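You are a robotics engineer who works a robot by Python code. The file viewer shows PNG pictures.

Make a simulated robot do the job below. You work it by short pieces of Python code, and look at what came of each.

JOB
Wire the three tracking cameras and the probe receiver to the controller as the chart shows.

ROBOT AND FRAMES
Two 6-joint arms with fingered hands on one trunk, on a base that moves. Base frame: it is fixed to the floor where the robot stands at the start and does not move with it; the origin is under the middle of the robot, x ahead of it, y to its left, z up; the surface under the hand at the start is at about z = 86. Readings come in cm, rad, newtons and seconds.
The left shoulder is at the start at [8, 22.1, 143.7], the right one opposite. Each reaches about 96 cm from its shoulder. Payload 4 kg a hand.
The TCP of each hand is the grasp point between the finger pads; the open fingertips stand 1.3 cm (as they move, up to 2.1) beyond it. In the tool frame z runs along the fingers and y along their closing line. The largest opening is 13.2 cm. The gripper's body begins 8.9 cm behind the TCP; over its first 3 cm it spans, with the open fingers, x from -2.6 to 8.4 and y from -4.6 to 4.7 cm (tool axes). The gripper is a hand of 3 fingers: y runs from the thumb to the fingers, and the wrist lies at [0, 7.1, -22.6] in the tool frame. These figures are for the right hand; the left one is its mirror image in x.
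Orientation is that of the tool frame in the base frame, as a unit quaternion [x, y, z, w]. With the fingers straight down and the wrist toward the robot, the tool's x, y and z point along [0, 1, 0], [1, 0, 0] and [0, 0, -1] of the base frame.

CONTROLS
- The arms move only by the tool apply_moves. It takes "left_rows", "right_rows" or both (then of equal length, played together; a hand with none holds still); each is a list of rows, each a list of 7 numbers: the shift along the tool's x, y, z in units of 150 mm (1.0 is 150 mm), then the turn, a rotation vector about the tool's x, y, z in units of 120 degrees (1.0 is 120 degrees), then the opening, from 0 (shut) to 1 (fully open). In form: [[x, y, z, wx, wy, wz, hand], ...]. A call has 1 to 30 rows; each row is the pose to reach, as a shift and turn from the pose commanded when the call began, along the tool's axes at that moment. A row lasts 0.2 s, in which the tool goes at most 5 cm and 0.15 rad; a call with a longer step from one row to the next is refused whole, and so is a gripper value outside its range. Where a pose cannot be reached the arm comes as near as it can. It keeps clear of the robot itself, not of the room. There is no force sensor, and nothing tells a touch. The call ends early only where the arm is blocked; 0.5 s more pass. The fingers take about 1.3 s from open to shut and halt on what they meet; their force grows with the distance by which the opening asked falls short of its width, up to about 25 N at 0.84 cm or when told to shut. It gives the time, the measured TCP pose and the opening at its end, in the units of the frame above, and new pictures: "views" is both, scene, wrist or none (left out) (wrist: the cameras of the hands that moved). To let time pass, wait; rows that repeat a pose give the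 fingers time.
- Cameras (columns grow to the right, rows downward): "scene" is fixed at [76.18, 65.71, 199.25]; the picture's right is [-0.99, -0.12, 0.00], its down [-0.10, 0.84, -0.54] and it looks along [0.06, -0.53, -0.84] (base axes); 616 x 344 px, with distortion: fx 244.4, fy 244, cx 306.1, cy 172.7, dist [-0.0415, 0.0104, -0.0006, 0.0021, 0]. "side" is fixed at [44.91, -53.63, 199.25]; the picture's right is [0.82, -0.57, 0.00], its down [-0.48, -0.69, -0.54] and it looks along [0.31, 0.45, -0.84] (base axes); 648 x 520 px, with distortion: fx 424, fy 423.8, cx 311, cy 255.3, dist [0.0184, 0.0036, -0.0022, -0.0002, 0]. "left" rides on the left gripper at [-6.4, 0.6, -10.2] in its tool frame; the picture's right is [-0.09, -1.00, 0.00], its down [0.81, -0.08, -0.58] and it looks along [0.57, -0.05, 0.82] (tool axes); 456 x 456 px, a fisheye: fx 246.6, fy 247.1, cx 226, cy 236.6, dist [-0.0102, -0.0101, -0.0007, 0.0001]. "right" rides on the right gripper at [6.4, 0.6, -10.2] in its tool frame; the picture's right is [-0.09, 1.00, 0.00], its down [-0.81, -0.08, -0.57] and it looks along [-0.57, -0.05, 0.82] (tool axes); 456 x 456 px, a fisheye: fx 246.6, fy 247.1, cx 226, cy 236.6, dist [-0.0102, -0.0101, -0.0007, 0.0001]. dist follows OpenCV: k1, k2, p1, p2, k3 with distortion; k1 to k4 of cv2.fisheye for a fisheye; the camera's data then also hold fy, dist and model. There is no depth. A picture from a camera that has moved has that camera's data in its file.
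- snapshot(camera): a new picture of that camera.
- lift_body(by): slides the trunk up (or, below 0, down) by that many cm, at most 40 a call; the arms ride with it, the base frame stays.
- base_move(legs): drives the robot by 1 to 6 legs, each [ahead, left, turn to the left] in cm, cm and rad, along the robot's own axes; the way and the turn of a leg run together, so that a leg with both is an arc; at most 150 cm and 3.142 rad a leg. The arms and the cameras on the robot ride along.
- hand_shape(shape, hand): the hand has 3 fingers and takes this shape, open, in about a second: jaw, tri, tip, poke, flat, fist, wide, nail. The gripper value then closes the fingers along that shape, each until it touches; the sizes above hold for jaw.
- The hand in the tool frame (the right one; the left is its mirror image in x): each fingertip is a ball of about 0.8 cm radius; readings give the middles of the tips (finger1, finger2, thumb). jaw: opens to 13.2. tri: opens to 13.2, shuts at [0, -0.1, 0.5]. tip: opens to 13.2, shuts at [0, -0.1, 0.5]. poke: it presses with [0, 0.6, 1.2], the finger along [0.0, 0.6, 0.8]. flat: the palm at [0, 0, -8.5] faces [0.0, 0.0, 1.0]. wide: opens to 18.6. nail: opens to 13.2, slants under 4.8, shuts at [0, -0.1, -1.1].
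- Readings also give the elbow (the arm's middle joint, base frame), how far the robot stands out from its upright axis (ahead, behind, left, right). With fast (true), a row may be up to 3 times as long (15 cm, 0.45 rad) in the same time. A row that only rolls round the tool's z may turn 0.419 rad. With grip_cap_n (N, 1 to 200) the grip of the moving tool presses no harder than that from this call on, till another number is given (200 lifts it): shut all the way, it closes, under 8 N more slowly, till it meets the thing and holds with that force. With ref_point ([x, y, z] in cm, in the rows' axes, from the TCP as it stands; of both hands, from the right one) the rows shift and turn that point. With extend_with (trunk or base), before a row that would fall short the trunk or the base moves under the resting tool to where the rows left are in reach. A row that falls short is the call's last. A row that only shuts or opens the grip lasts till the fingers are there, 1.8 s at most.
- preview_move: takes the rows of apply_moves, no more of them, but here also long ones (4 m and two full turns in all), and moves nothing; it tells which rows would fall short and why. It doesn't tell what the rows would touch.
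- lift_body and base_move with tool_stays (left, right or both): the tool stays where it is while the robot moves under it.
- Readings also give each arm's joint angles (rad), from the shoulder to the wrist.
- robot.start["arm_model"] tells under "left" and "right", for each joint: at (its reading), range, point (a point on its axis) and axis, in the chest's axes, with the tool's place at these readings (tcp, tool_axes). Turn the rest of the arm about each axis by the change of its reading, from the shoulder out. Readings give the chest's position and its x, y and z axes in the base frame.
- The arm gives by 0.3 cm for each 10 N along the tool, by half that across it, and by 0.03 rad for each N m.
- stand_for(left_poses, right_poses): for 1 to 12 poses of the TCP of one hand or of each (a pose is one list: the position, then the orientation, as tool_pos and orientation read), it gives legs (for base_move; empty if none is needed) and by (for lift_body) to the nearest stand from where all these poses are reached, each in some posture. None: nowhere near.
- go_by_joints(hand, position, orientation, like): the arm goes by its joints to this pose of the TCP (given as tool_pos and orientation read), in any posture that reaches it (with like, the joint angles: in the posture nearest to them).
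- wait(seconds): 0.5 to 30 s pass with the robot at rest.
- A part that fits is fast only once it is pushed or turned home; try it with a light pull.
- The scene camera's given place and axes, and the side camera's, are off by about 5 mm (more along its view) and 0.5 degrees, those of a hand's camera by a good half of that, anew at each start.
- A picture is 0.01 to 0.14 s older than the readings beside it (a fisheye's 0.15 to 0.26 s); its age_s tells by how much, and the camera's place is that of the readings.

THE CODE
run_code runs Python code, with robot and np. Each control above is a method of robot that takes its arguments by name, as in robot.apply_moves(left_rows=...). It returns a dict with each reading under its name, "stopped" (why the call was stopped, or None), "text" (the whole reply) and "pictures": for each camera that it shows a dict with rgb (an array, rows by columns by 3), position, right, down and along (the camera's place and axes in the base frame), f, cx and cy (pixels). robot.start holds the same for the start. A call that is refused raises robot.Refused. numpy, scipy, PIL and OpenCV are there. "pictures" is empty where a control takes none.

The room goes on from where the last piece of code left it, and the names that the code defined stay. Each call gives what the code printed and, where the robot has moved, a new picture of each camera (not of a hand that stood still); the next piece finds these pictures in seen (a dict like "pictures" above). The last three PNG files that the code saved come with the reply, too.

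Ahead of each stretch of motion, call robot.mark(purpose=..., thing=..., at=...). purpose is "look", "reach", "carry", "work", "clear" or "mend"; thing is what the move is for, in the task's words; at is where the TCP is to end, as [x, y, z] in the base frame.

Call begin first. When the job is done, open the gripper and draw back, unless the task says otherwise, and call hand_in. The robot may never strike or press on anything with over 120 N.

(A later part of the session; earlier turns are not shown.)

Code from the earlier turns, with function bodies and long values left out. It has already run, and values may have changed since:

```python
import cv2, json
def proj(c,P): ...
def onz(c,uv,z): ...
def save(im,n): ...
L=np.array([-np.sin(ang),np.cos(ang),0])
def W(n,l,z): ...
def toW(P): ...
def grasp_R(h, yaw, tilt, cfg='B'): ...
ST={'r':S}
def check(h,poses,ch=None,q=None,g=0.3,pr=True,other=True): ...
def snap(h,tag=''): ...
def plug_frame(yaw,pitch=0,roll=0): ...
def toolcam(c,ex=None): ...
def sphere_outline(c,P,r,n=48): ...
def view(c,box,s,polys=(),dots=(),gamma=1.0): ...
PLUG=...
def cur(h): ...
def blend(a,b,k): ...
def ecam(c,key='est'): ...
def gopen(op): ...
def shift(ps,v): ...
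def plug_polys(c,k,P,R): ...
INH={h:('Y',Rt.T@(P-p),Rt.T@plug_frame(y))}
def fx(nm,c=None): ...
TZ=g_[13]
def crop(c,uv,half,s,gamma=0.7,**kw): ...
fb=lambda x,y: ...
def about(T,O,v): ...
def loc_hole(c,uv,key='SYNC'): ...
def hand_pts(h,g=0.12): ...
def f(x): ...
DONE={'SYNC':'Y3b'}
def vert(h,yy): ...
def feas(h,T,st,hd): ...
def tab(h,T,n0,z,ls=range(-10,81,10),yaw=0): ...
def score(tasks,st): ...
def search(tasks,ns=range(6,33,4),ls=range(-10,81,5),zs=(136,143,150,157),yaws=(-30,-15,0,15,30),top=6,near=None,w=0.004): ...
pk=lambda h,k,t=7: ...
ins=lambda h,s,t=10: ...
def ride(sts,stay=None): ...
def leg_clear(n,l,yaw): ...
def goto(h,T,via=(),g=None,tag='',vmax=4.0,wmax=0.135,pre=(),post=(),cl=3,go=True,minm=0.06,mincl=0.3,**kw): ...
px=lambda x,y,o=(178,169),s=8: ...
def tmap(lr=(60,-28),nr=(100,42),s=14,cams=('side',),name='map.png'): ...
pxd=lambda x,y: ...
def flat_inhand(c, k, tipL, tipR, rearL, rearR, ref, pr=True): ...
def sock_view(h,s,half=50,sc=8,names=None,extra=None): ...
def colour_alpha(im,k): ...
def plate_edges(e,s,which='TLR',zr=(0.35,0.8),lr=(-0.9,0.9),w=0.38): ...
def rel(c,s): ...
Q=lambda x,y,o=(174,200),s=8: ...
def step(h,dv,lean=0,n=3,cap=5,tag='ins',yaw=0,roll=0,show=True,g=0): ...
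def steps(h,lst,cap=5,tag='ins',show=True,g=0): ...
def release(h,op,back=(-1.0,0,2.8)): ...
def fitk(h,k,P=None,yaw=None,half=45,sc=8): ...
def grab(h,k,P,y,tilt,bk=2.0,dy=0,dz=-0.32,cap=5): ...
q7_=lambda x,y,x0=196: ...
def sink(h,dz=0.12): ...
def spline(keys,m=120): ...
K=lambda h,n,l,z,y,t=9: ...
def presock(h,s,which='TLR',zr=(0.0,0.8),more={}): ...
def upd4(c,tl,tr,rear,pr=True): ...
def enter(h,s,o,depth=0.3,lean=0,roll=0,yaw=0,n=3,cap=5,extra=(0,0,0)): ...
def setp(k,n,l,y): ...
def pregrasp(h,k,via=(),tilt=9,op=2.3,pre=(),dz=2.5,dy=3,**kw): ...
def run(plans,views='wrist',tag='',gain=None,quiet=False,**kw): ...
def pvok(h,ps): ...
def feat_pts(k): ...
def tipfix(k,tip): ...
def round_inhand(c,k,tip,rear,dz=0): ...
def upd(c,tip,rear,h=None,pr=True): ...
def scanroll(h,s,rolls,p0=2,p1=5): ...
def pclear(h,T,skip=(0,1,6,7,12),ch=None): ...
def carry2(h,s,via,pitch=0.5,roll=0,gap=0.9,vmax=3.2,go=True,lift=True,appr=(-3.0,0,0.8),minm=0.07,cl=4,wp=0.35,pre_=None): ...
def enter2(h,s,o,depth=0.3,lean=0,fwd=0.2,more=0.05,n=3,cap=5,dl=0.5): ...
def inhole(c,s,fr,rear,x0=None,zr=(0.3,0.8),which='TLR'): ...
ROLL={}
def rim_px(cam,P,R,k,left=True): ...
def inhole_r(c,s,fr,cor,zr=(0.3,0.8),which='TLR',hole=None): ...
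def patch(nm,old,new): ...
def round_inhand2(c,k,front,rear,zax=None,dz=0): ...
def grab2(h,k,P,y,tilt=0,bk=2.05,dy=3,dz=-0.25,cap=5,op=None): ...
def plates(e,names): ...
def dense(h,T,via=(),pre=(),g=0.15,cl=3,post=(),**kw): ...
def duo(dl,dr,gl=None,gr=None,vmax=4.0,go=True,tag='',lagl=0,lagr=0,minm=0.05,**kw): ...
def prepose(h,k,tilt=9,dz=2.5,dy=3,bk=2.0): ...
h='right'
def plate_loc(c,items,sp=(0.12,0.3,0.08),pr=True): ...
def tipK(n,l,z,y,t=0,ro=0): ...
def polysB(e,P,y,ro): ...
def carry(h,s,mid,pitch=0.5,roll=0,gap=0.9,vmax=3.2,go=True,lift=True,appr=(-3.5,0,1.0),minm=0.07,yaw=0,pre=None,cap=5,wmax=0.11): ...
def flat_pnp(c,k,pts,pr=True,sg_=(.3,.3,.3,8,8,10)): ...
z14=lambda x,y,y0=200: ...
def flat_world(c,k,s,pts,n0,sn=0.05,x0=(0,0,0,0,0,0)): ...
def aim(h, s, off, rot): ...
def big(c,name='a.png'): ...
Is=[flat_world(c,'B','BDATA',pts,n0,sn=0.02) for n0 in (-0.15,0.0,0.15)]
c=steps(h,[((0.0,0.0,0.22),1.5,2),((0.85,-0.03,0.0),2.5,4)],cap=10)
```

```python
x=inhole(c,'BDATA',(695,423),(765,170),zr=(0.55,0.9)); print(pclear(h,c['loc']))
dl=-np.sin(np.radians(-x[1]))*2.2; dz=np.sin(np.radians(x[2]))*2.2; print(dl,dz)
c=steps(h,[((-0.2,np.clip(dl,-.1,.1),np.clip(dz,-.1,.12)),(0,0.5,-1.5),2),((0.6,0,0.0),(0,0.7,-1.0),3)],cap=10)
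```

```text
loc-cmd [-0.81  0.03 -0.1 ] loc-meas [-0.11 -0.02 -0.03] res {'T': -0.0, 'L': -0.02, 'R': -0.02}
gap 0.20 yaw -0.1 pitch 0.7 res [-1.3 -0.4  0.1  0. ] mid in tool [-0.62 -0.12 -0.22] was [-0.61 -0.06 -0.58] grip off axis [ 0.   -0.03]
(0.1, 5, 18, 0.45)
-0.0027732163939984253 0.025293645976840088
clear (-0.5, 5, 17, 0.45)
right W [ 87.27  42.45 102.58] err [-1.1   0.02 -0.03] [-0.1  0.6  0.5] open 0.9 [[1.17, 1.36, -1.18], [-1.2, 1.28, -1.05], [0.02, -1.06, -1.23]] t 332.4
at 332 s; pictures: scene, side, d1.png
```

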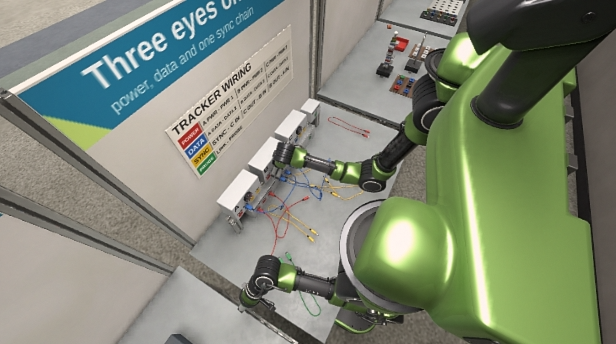

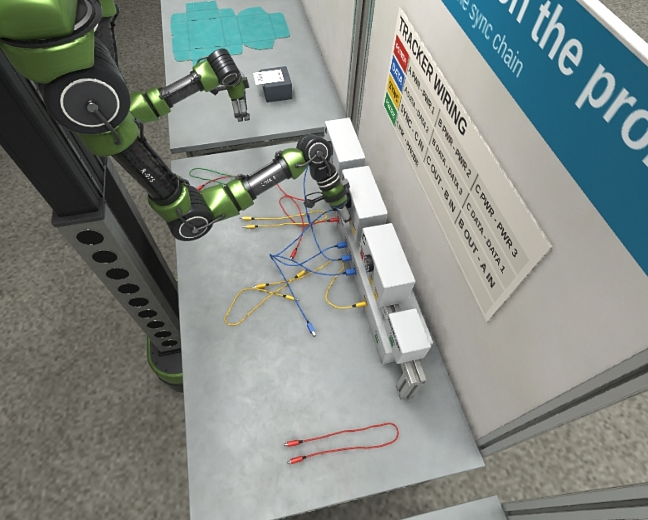

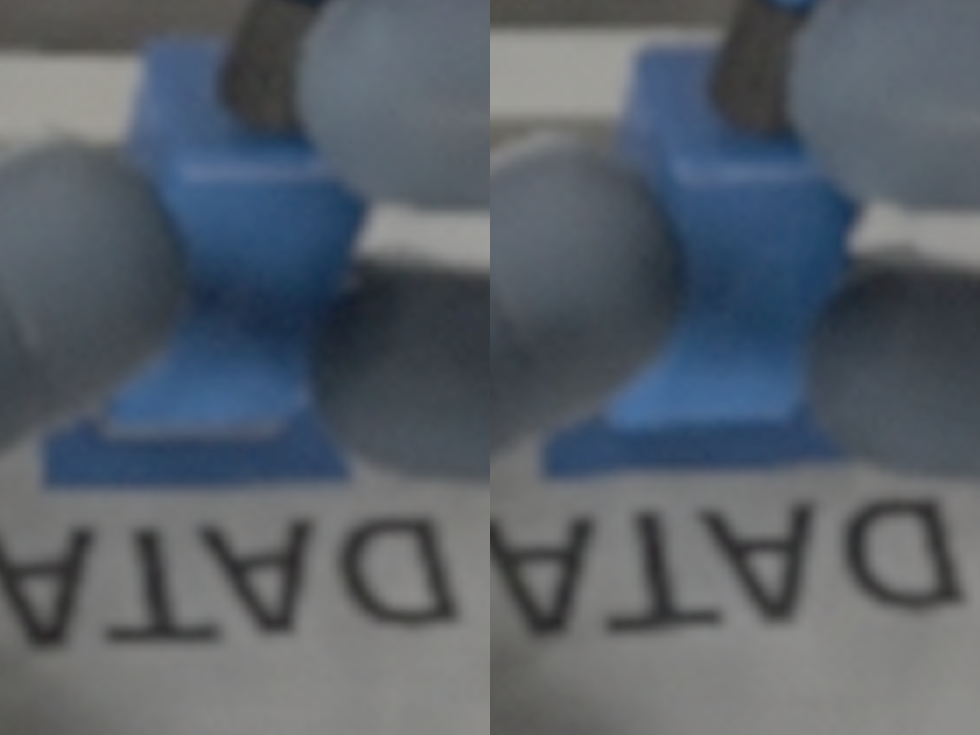

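```python
robot.mark(purpose='work',thing='check blue data plug in B DATA with a light pull',at=(cur(h)[0]+W(-1.5,0,0)).tolist())
c=steps(h,[((-1.5,0.0,-0.02),0,4)],cap=10)
tmap(lr=(62,5),nr=(92,48),s=17,cams=('side','scene'))
```

```text
clear (0.6, 5, 14, 0.44)
right W [ 87.08  42.51 102.6 ] err [0.22 0.08 0.01] [0.  0.  0.2] open 0.77 [[1.2, 1.2, -1.07], [-1.22, 1.19, -1.14], [-0.04, -1.21, -1.27]] t 333.7
at 334 s; pictures: scene, left, side, d1.png, map.png
```

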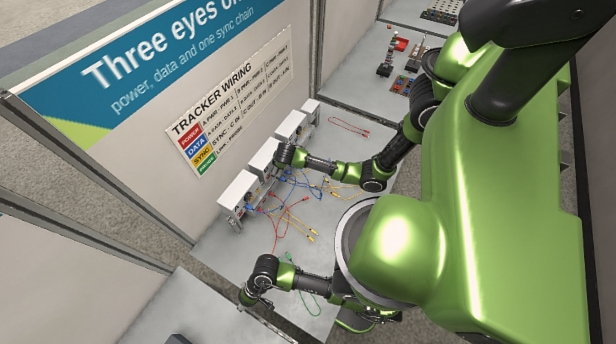

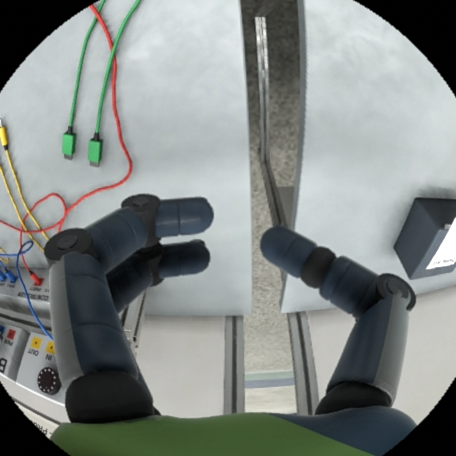

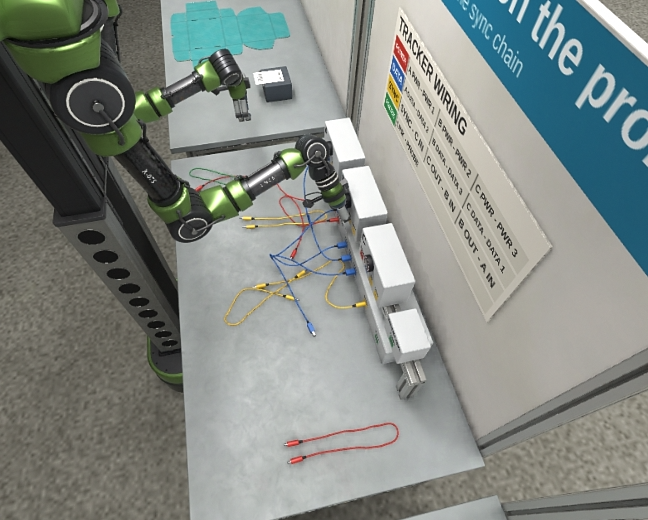

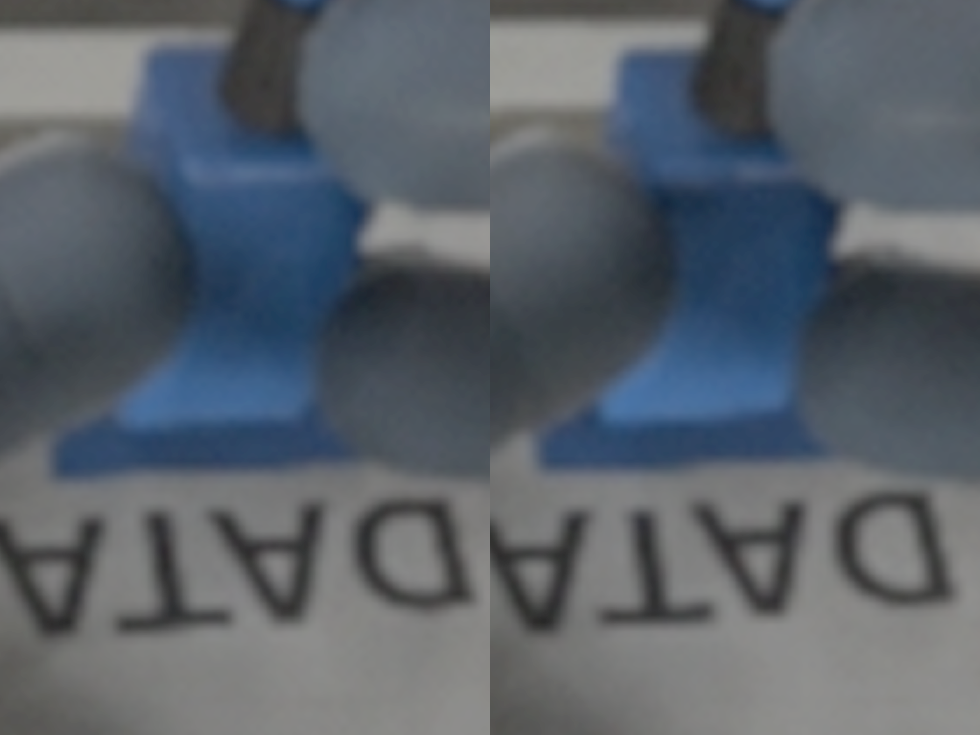

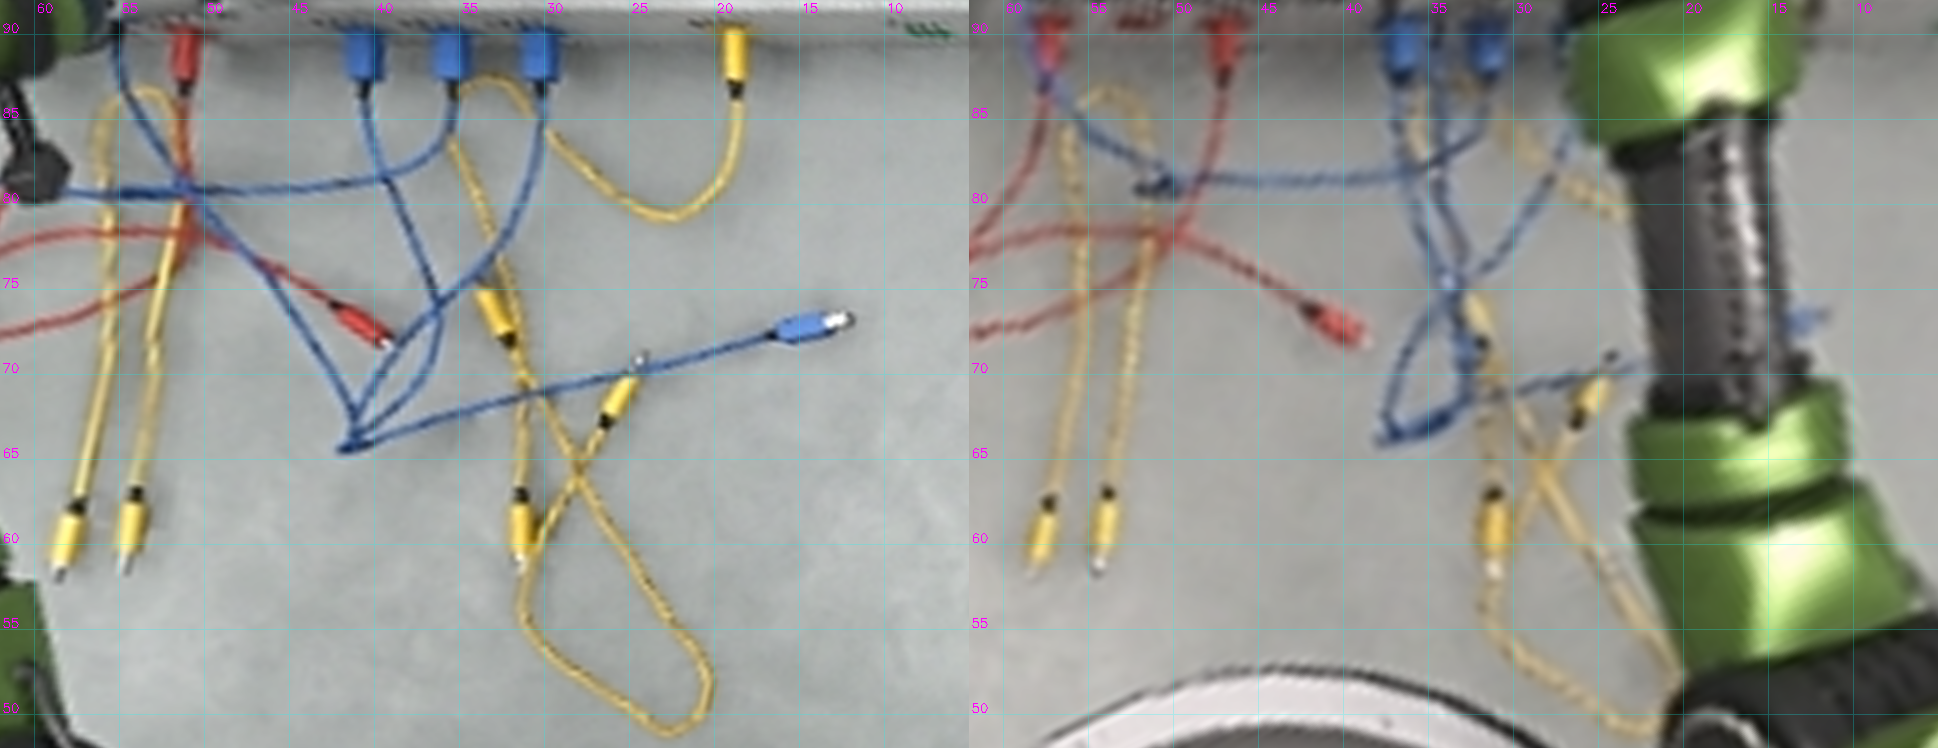

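```python
DONE['BDATA']='B1a'
setp('B2a',72.6,14.6,-78); print(pclear(h,pk(h,'B2a',10)))
up=release(h,2.1,back=(-1.5,0,2.8)); T0=cur(h)
P,y=pregrasp(h,'B2a',via=[W(77,30,104)],tilt=8,op=3.2,pre=[shift(T0,W(-0.7,0,1.3)),about(shift(T0,W(-2.6,0,2.8)),T0[0],-4*L)],dz=2.5,dy=2,mincl=0.0)
```

```text
(4.4, 4, 36, 0.15)
right W [ 86.97  42.43 102.55] err [ 0.11  0.01 -0.04] [-0.1  0.1  0.3] open 2.21  t 334.8
right {'n': 17, 'marg': np.float64(0.08), 'at': 16, 'jstep': np.float64(0.12), 'clear': (0.5, 5, 13), 'cat': 0, 'other': np.float64(27.3), 'qend': [0.32, 0.1, 1.31, -0.48, -1.93, -0.56]}
right W [72.5  15.15 88.62] err [-0.04  0.02  0.09] [-0.1  0.  -0. ] open 3.17  t 338.8
plug moved by [ 0.07 -0.  ] yaw -77.3 rms 0.292 1213
crop origin 185 164 scale 8
at 339 s; pictures: scene, right, side, d1.png
```

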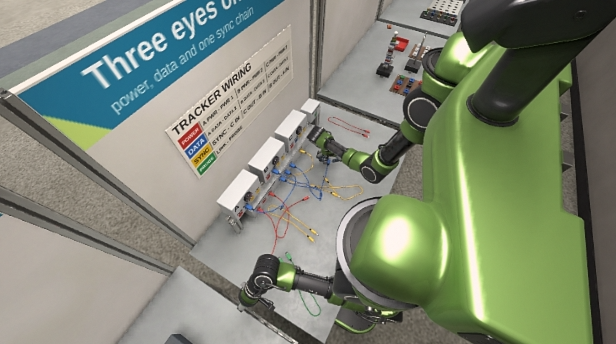

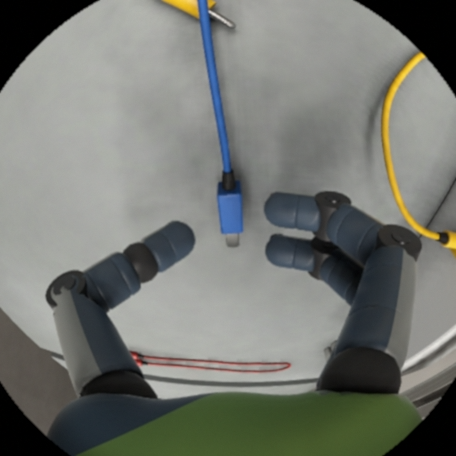

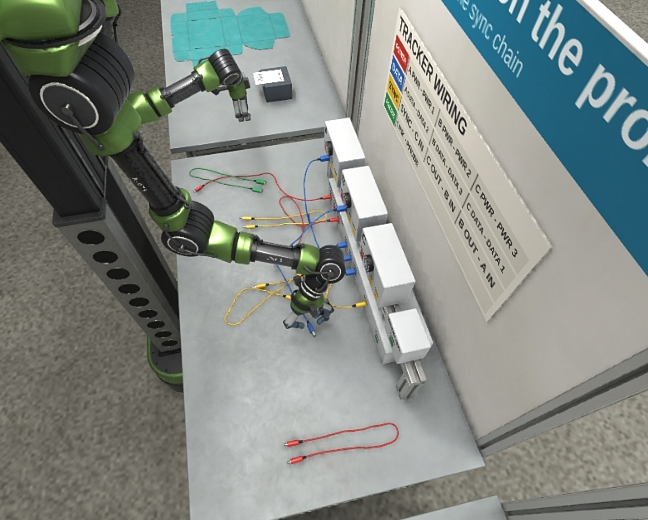

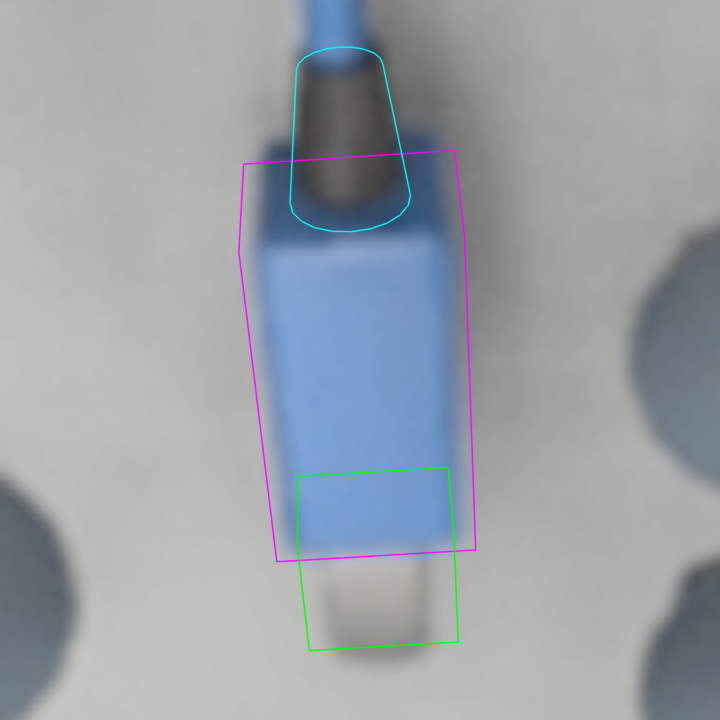

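```python
Fd=plug_frame(y); f_,l_=Fd[:,0],Fd[:,1]; T0=cur(h); R_=T0[1]
def hp(a,b,z): p=P+f_*a+l_*b; return (np.array([p[0],p[1],TZ+z]),R_)
keys=[hp(-0.3,0.35,1.2),hp(-0.25,0.85,0.62),hp(-0.25,1.4,0.58),hp(-0.25,1.95,0.62),hp(-0.25,2.45,0.68),hp(-0.25,2.9,0.72),hp(-0.25,3.2,0.75),hp(-0.3,3.0,1.15),hp(-0.55,2.1,1.45),hp(-0.75,1.3,1.3)]
check(h,keys,g=0.25)
robot.mark(purpose='mend',thing='roll the blue data plug flat',at=keys[-1][0].tolist())
r=run({h:(keys,None)},tag='topple')
P,y=fitk(h,'B2a',P=P+l_*1.28,yaw=y)
```

```text
right {'n': 10, 'marg': np.float64(0.1), 'at': 8, 'jstep': np.float64(0.06), 'clear': (0.7, 8, 0), 'cat': 1, 'other': np.float64(33.3), 'qend': [0.3, 0.13, 1.23, -0.47, -1.9, -0.52]}
right W [74.   15.71 87.49] err [0.17 0.04 0.05] [-0.1  0.   0.1] open 3.17  t 341.3
plug moved by [0.07 1.24] yaw -74.2 rms 0.308 1362
crop origin 189 162 scale 8
at 341 s; pictures: scene, right, side, d1.png
```

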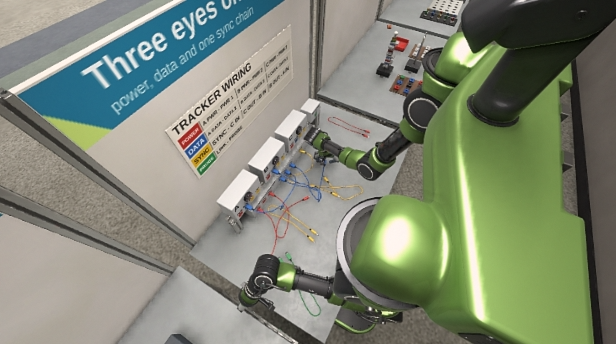

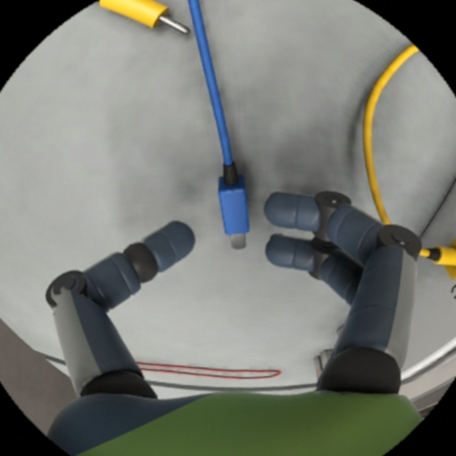

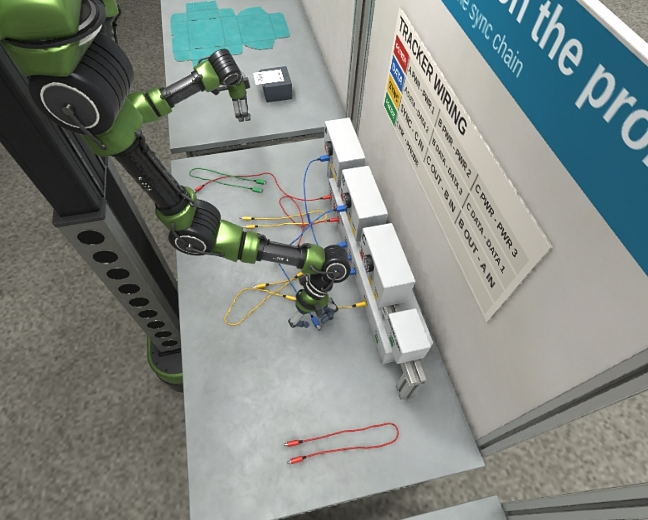

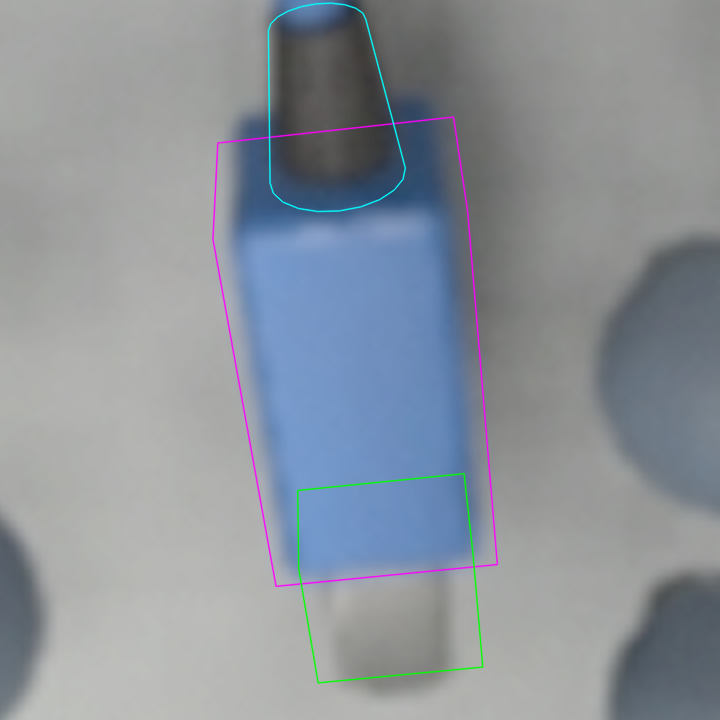

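```python
PLUG['S']=dict(w=1.1,t=1.45,Lb=2.7,pin=1.08,pw=0.8,pt=1.15,round=False)
c=ST[h]; e=ecam(c,'est'); print(ST['r']['right_fingertips'])
u8=lambda x,y:np.array([189+x/8,162+y/8])
A=onz(e,u8(382,566),TZ+1.42); B=onz(e,u8(340,228),TZ+1.42); Ps=(A+B)/2; v=toW(A-B); ys=np.degrees(np.arctan2(v[1],v[0])); print(toW(Ps),ys,np.linalg.norm(v),toW(P))
Fd=plug_frame(ys); f_,l_=Fd[:,0],Fd[:,1]; T0=cur(h); R_=T0[1]; w_=1.68
def hp(a,b,z): p=Ps+f_*a+l_*(0.55+b+w_); return (np.array([p[0],p[1],TZ+z]),R_)
keys=[hp(-0.4,-1.2,1.5),hp(-0.1,-0.5,1.35),hp(0,-0.38,0.85),hp(0,-0.3,0.82),hp(0,0.2,0.82),hp(0,0.7,0.73),hp(0,1.2,0.6),hp(0,1.7,0.62),hp(0,2.15,0.85),hp(-0.1,1.8,1.45),hp(-0.4,0.3,1.6),hp(-0.75,-1.1,1.4)]
g=[gopen(1.6)]*9+[gopen(2.0),gopen(2.5),gopen(2.5)]
check(h,keys,g=0.12); print([toW(k_[0]).round(1).tolist() for k_ in keys])
robot.mark(purpose='mend',thing='roll the blue data plug flat',at=keys[-1][0].tolist())
r=run({h:(keys,g)},tag='topple')
P,y=fitk(h,'B2a',P=np.r_[(Ps+l_*1.1)[:2],TZ+0.55],yaw=ys)
```

```text
[[1.11, 2.43, -1.01], [-1.2, 2.37, -1.05], [-0.01, -2.47, -1.18]]
[73.98297285 16.37625477 87.56036042] -74.65739128518771 2.528283990594445 [74.03873125 16.17010884 86.77036042]
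right {'n': 12, 'marg': np.float64(0.08), 'at': 11, 'jstep': np.float64(0.07), 'clear': (-0.7, 4, 28), 'cat': 8, 'other': np.float64(33.6), 'qend': [0.25, 0.15, 1.21, -0.44, -1.92, -0.48]}
[[74.9, 17.0, 87.6], [75.6, 16.9, 87.5], [75.8, 16.9, 87.0], [75.8, 16.9, 87.0], [76.3, 17.0, 87.0], [76.8, 17.2, 86.9], [77.3, 17.3, 86.7], [77.8, 17.4, 86.8], [78.2, 17.5, 87.0], [77.8, 17.5, 87.6], [76.3, 17.4, 87.7], [74.9, 17.4, 87.5]]
right W [74.76 17.43 87.5 ] err [-0.12  0.03 -0.04] [-0.1  0.   0.1] open 2.57  t 344.8
plug moved by [ 1.38 -4.96] yaw -78.2 rms 0.553 948
crop origin 193 235 scale 8
at 345 s; pictures: scene, right, side, d1.png
```

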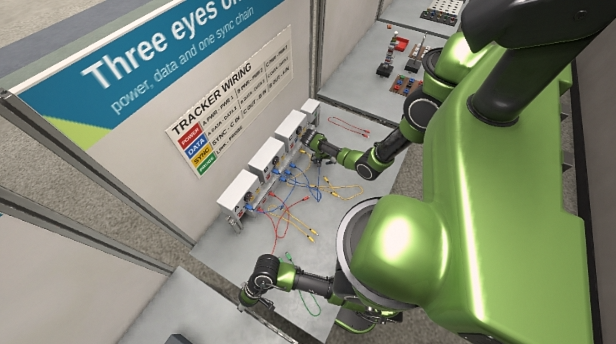

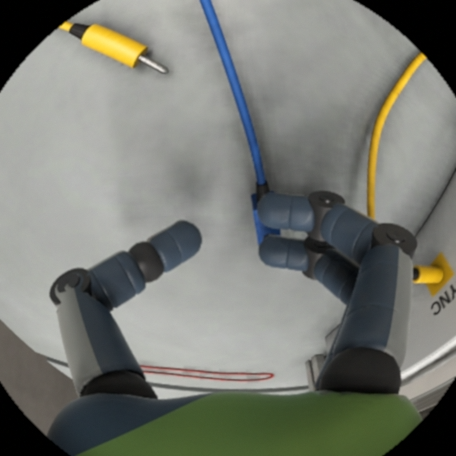

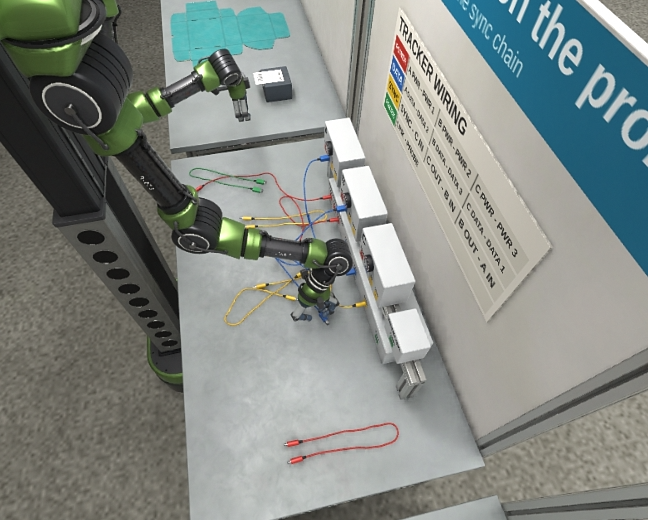

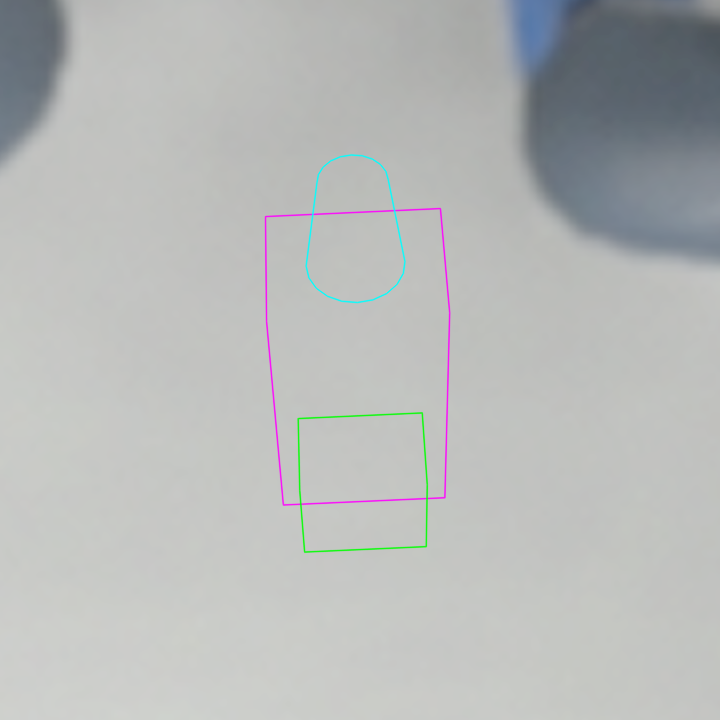

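```python
c=ST[h]; e=ecam(c,'est'); s_=fx('side',snap('side'))
save(np.hstack([view(c,(225,165,305,275),9,gamma=0.6),cv2.resize(crop(s_,proj(s_,W(77,17,87)),22,14,gamma=0.7),(990,990),interpolation=cv2.INTER_CUBIC)]),'a.png')
```

```text
crop origin 301 294 scale 14
at 345 s; pictures: a.png
```

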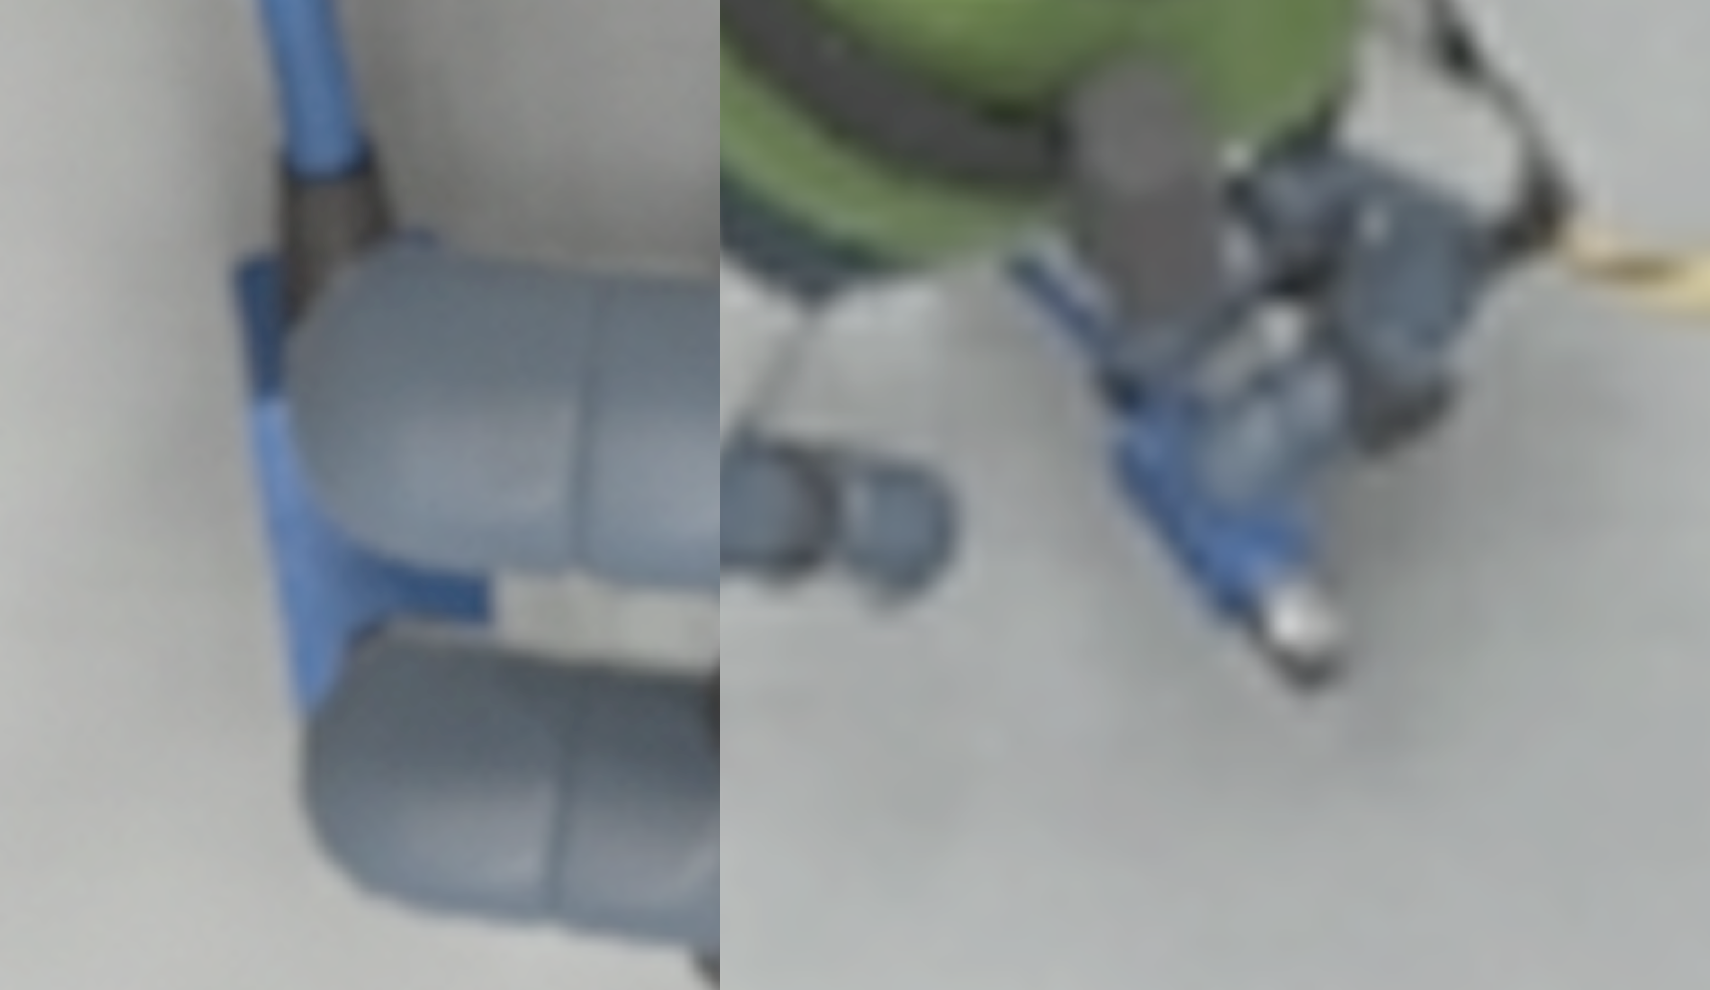

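```python
u9=lambda x,y:np.array([225+x/9,165+y/9])
A=onz(e,u9(235,265),TZ+0.05); B=onz(e,u9(432,235),TZ+0.05); C_=onz(e,u9(252,402),TZ+1.42); D_=onz(e,u9(300,715),TZ+1.42); E_=onz(e,u9(495,600),TZ+1.42)
print([toW(x).round(2) for x in (A,B,C_,D_,E_)],np.linalg.norm(A-B))
v=toW(D_-C_); ys=np.degrees(np.arctan2(v[1],v[0])); Fd=plug_frame(ys); f_,l_=Fd[:,0],Fd[:,1]; print(ys,(E_-C_)@l_)
Ps=C_+f_*1.35+l_*0.55; Ps[2]=TZ+0.725; print(toW(Ps))
save(view(c,(225,165,305,275),9,gamma=0.6,polys=plug_polys(e,'S',Ps,Fd)),'a.png')
for t in (0,4,8,12):
    for yy in (-75,-65): print(t,yy,pclear(h,(W(74.5,17,87),grasp_R(h,yy,t))))
print(ST['r']['right_fingertips'])
```

```text
[array([75.93, 18.33, 86.19]), array([77.01, 18.72, 86.19]), array([75.89, 18.36, 87.56]), array([76.69, 16.14, 87.56]), array([77.6 , 17.2 , 87.56])] 1.1551915609310948
-70.30367389352924 1.2153101516828908
[76.86153595 17.27842619 86.86536042]
0 -75 (1.4, 4, 36, 0.09)
0 -65 (2.1, 4, 36, 0.14)
4 -75 (2.1, 4, 36, 0.1)
4 -65 (3.2, 4, 36, 0.16)
8 -75 (3.0, 4, 28, 0.11)
8 -65 (4.0, 4, 28, 0.17)
12 -75 (3.5, 4, 35, 0.12)
12 -65 (4.7, 4, 35, 0.19)
[[1.16, 2.11, -1.16], [-1.19, 2.12, -1.14], [0.03, -2.22, -1.24]]
at 345 s; pictures: a.png
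```

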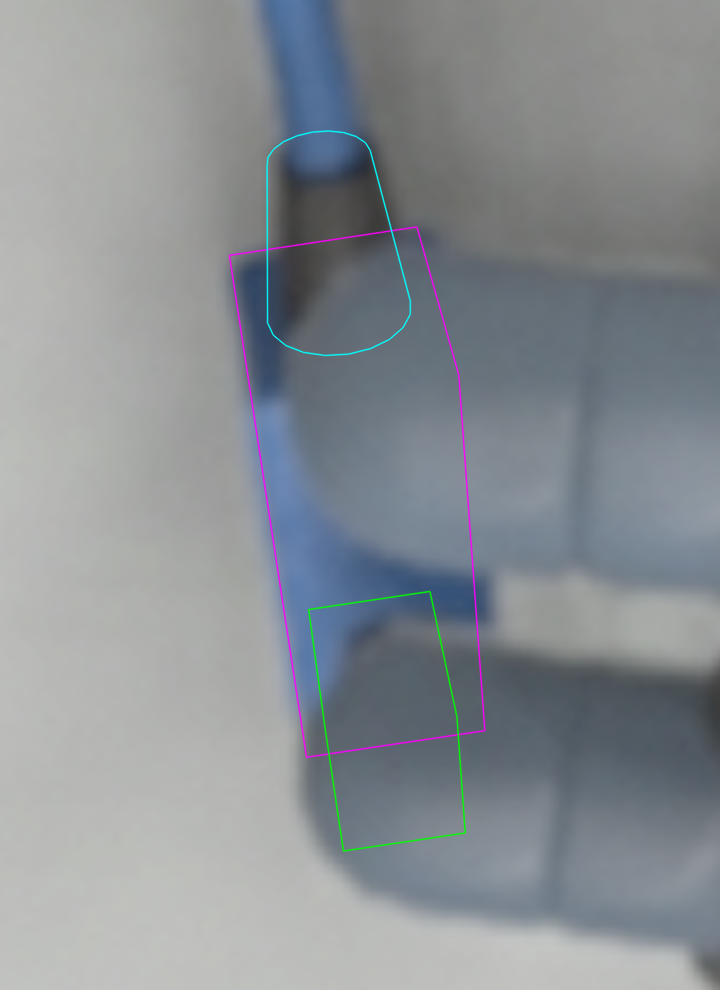

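```python
Ps=Ps+l_*0.04; R_=grasp_R(h,ys+2,4); fing=np.array([1.19,2.12,-1.1])
def hp(b,z,a=0.0):
    # b: lateral place of the rear pad, from the pivot edge (positive = tipped toward the robot)
    q=Ps+f_*a-l_*(0.58+b); p=q-R_@fing; return (np.array([p[0],p[1],TZ+z]),R_)
keys=[hp(-0.5,1.5,-0.6),hp(-0.32,1.45,-0.1),hp(-0.3,1.2),hp(-0.3,0.95),hp(-0.3,0.95),hp(0.0,0.95),hp(0.3,0.94),hp(0.6,0.9)]
d=check(h,keys,g=0.2)
if d['clear'][0]>0.3:
    robot.mark(purpose='mend',thing='roll the blue data plug flat',at=keys[-1][0].tolist())
    r=run({h:(keys,None)},tag='topple'); c=ST[h]; save(view(c,(215,150,305,275),8,gamma=0.6),'a.png')
```

```text
right {'n': 8, 'marg': np.float64(0.13), 'at': 0, 'jstep': np.float64(0.21), 'clear': (1.1, 8, 0), 'cat': 3, 'other': np.float64(34.4), 'qend': [0.33, 0.16, 1.19, -0.5, -1.85, -0.7]}
Traceback (most recent call last):
  File "code264", line 9, in <module>
    r=run({h:(keys,None)},tag='topple'); c=ST[h]; save(view(c,(215,150,305,275),8,gamma=0.6),'a.png')
  File "code145", line 6, in run
    r=keep(robot.apply_moves(**args,views='none',**kw),tag)
           ~~~~~~~~~~~~~~~~~^^^^^^^^^^^^^^^^^^^^^^^^^^
Refused: row 1 steps farther than a row can; nothing moved
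at 345 s; pictures: scene, side
```

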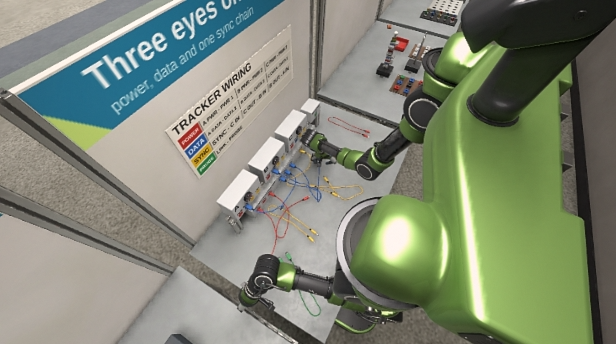

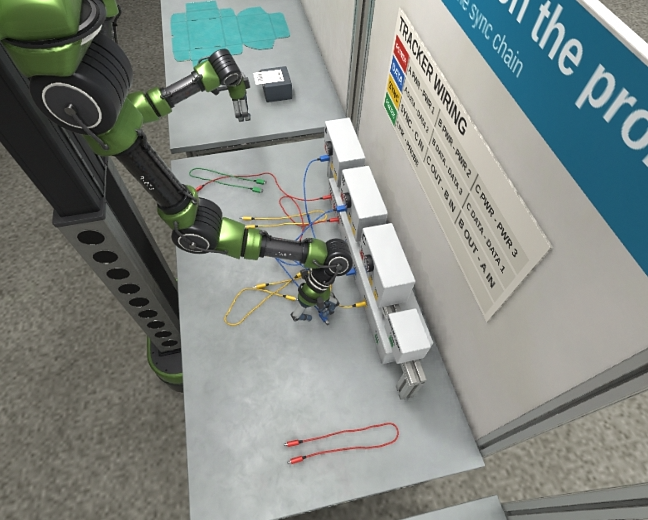

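```python
keys=[blend(cur(h),keys[0],0.5)]+keys
r=run({h:(keys,None)},tag='topple'); c=ST[h]; save(view(c,(215,150,305,275),8,gamma=0.6),'a.png')
```

```text
right W [74.35 15.   87.02] err [ 0.06  0.06 -0.02] [ 0.4 -0.1  0.1] open 2.57  t 346.9
at 347 s; pictures: scene, right, side, a.png
```

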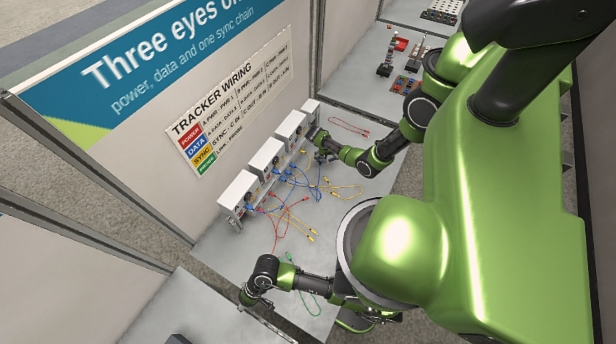

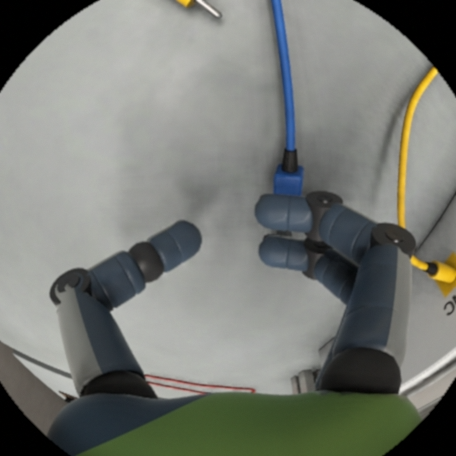

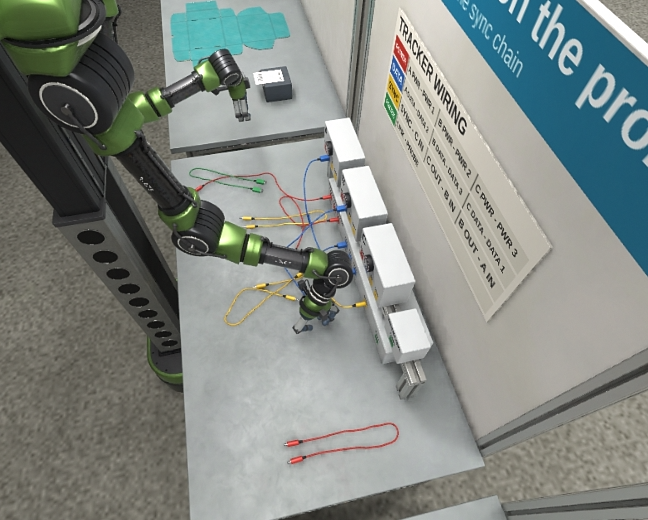

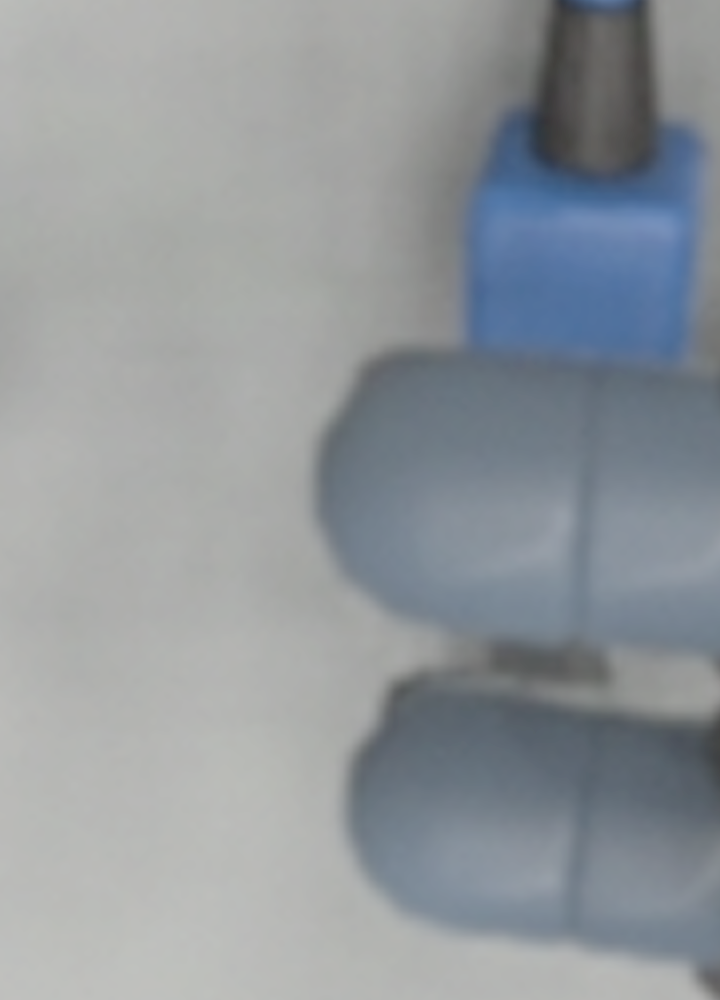

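```python
e=ecam(c,'est'); u8=lambda x,y:np.array([215+x/8,150+y/8])
A=onz(e,u8(472,205),TZ+1.42); B=onz(e,u8(700,215),TZ+1.42); Tt=onz(e,u8(550,682),TZ+1.3); v=toW(Tt-(A+B)/2); ys=np.degrees(np.arctan2(v[1],v[0])); print(toW(A),toW(B),np.linalg.norm(A-B),ys,np.linalg.norm(v))
Fd=plug_frame(ys); f_,l_=Fd[:,0],Fd[:,1]; Ps=(A+B)/2+f_*1.35; print(toW(Ps)); R_=grasp_R(h,ys+2,2); fing=np.array([0,2.12,-1.1])
def hp(b,zc,a=0.0):
    q=Ps+f_*a-l_*(0.58+b); p=q-R_@fing; return (np.array([p[0],p[1],TZ+zc-1.02]),R_)
keys=[hp(-0.2,2.45,0.9),hp(-1.4,2.45,0.4),hp(-2.2,2.0,0.1),hp(-2.25,1.2),hp(-2.15,1.0),hp(-1.85,1.05),hp(-1.6,1.4),hp(-1.27,1.72),hp(-0.87,1.96),hp(-0.44,2.12),hp(0.0,2.18),hp(0.3,2.35),hp(-0.3,2.6,-0.3),hp(-1.3,2.5,-0.7)]
d=check(h,keys,g=0.2); print(toW(keys[0][0]-cur(h)[0]))
if d['clear'][0]>0.2 and d['marg']>0.05:
    robot.mark(purpose='mend',thing='roll the blue data plug flat',at=keys[-1][0].tolist())
    r=run({h:(keys,None)},tag='topple'); c=ST[h]; save(view(c,(180,150,305,275),8,gamma=0.6),'a.png')
```

```text
[75.30530114 18.1558266  87.56036042] [76.51657129 18.50701557 87.56036042] 1.2611538594692895 -69.33885684392637 3.3020371076226818
[76.3872707  17.06824831 87.56036042]
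right {'n': 14, 'marg': np.float64(0.12), 'at': 13, 'jstep': np.float64(0.04), 'clear': (0.2, 8, 0), 'cat': 4, 'other': np.float64(33.9), 'qend': [0.29, 0.16, 1.2, -0.47, -1.89, -0.7]}
[0.12207629 0.30366286 0.53      ]
at 347 s; pictures: none, as the robot has not moved
```

```python
print(min(pclear(h,k_)[0] for k_ in keys))
robot.mark(purpose='mend',thing='roll the blue data plug flat',at=keys[-1][0].tolist())
r=run({h:(keys,None)},tag='topple'); c=ST[h]; save(view(c,(180,150,305,275),8,gamma=0.6),'a.png')
```

```text
0.9
right W [74.85 17.17 87.58] err [-0.02  0.05 -0.04] [0.2 0.2 0.1] open 2.6  t 350.5
at 351 s; pictures: scene, right, side, a.png
```

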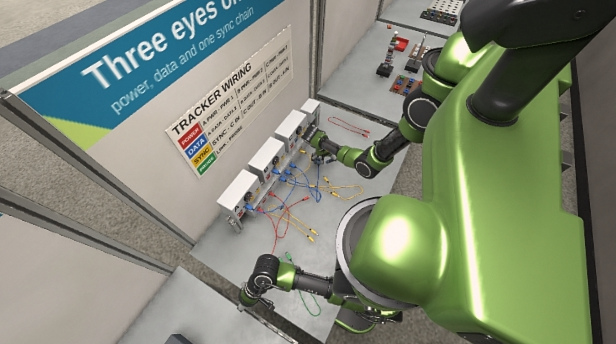

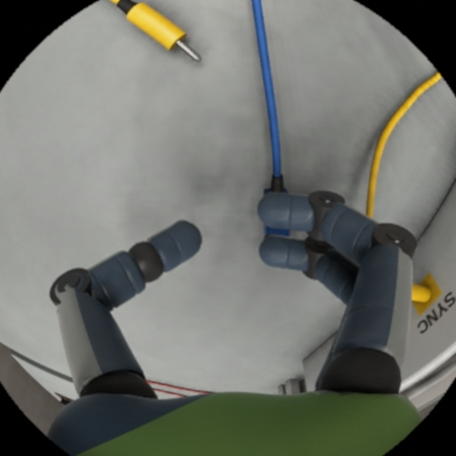

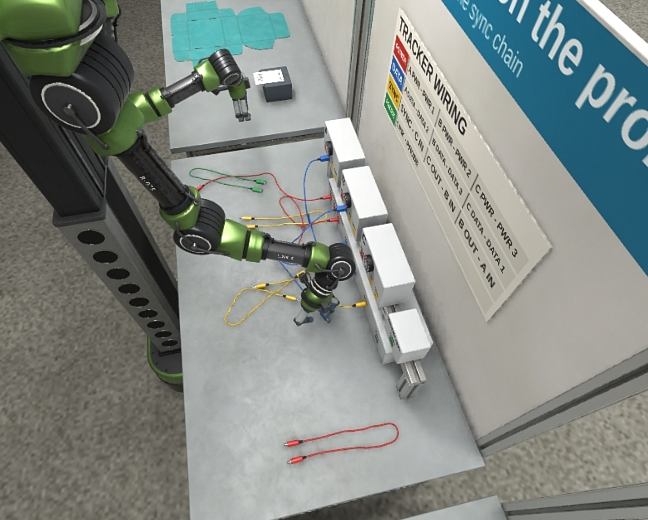

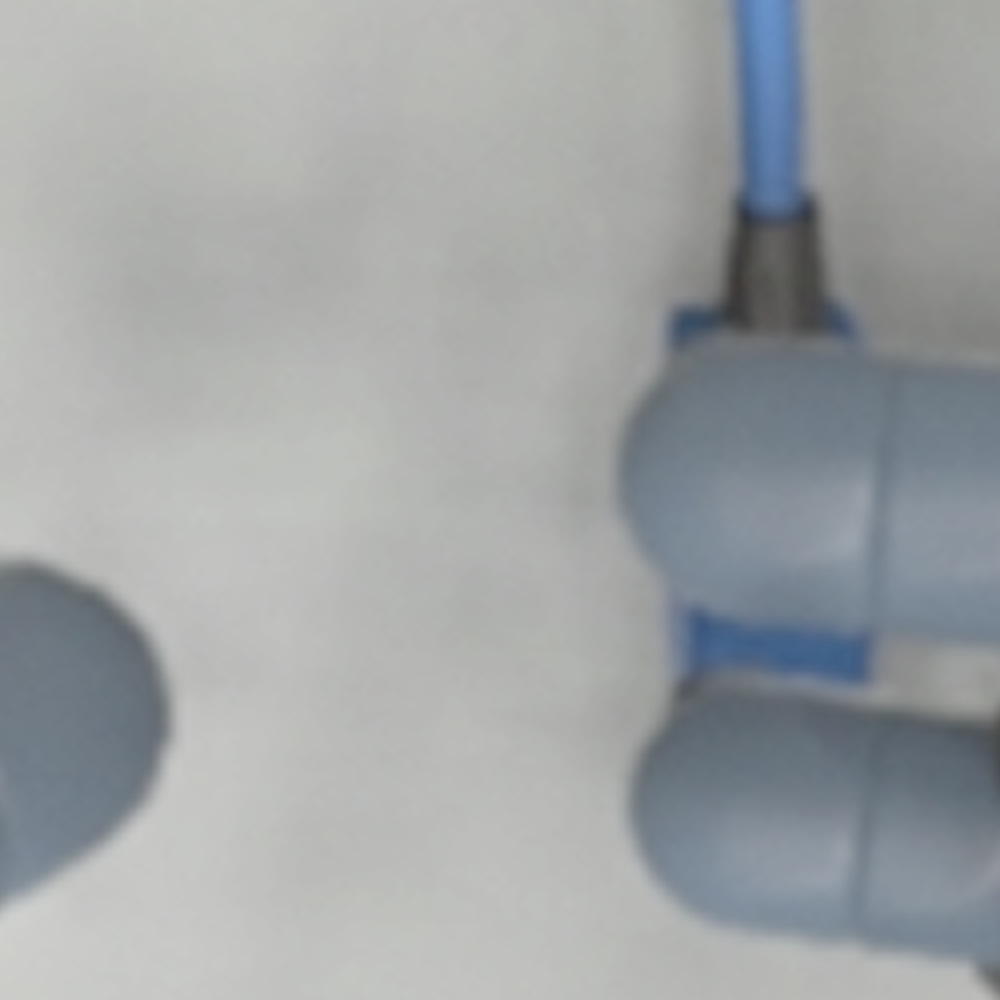

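```python
e=ecam(c,'est'); u8=lambda x,y:np.array([180+x/8,150+y/8])
A=onz(e,u8(672,312),TZ+0.05); B=onz(e,u8(857,305),TZ+0.05); print(toW(A),toW(B),np.linalg.norm(A-B)); M=(A+B)/2; print('rear mid vs before',((M-(Ps-f_*1.35))@np.c_[f_,l_]).round(2))
print(ST['r']['right_fingertips'])
t=toolcam(c); tips=np.array(ST['r']['right_fingertips'])
save(view(c,(160,170,340,290),9,gamma=0.6,polys=[(sphere_outline(t,p,0.8),(255,0,0)) for p in tips]),'a.png')
```

```text
[76.29277892 18.77705117 86.19036042] [77.4474916  19.22758037 86.19036042] 1.2394909988300948
rear mid vs before [-0.29  1.13]
[[1.21, 2.19, -1.02], [-1.24, 2.15, -0.96], [0.03, -2.22, -1.24]]
at 351 s; pictures: a.png
```

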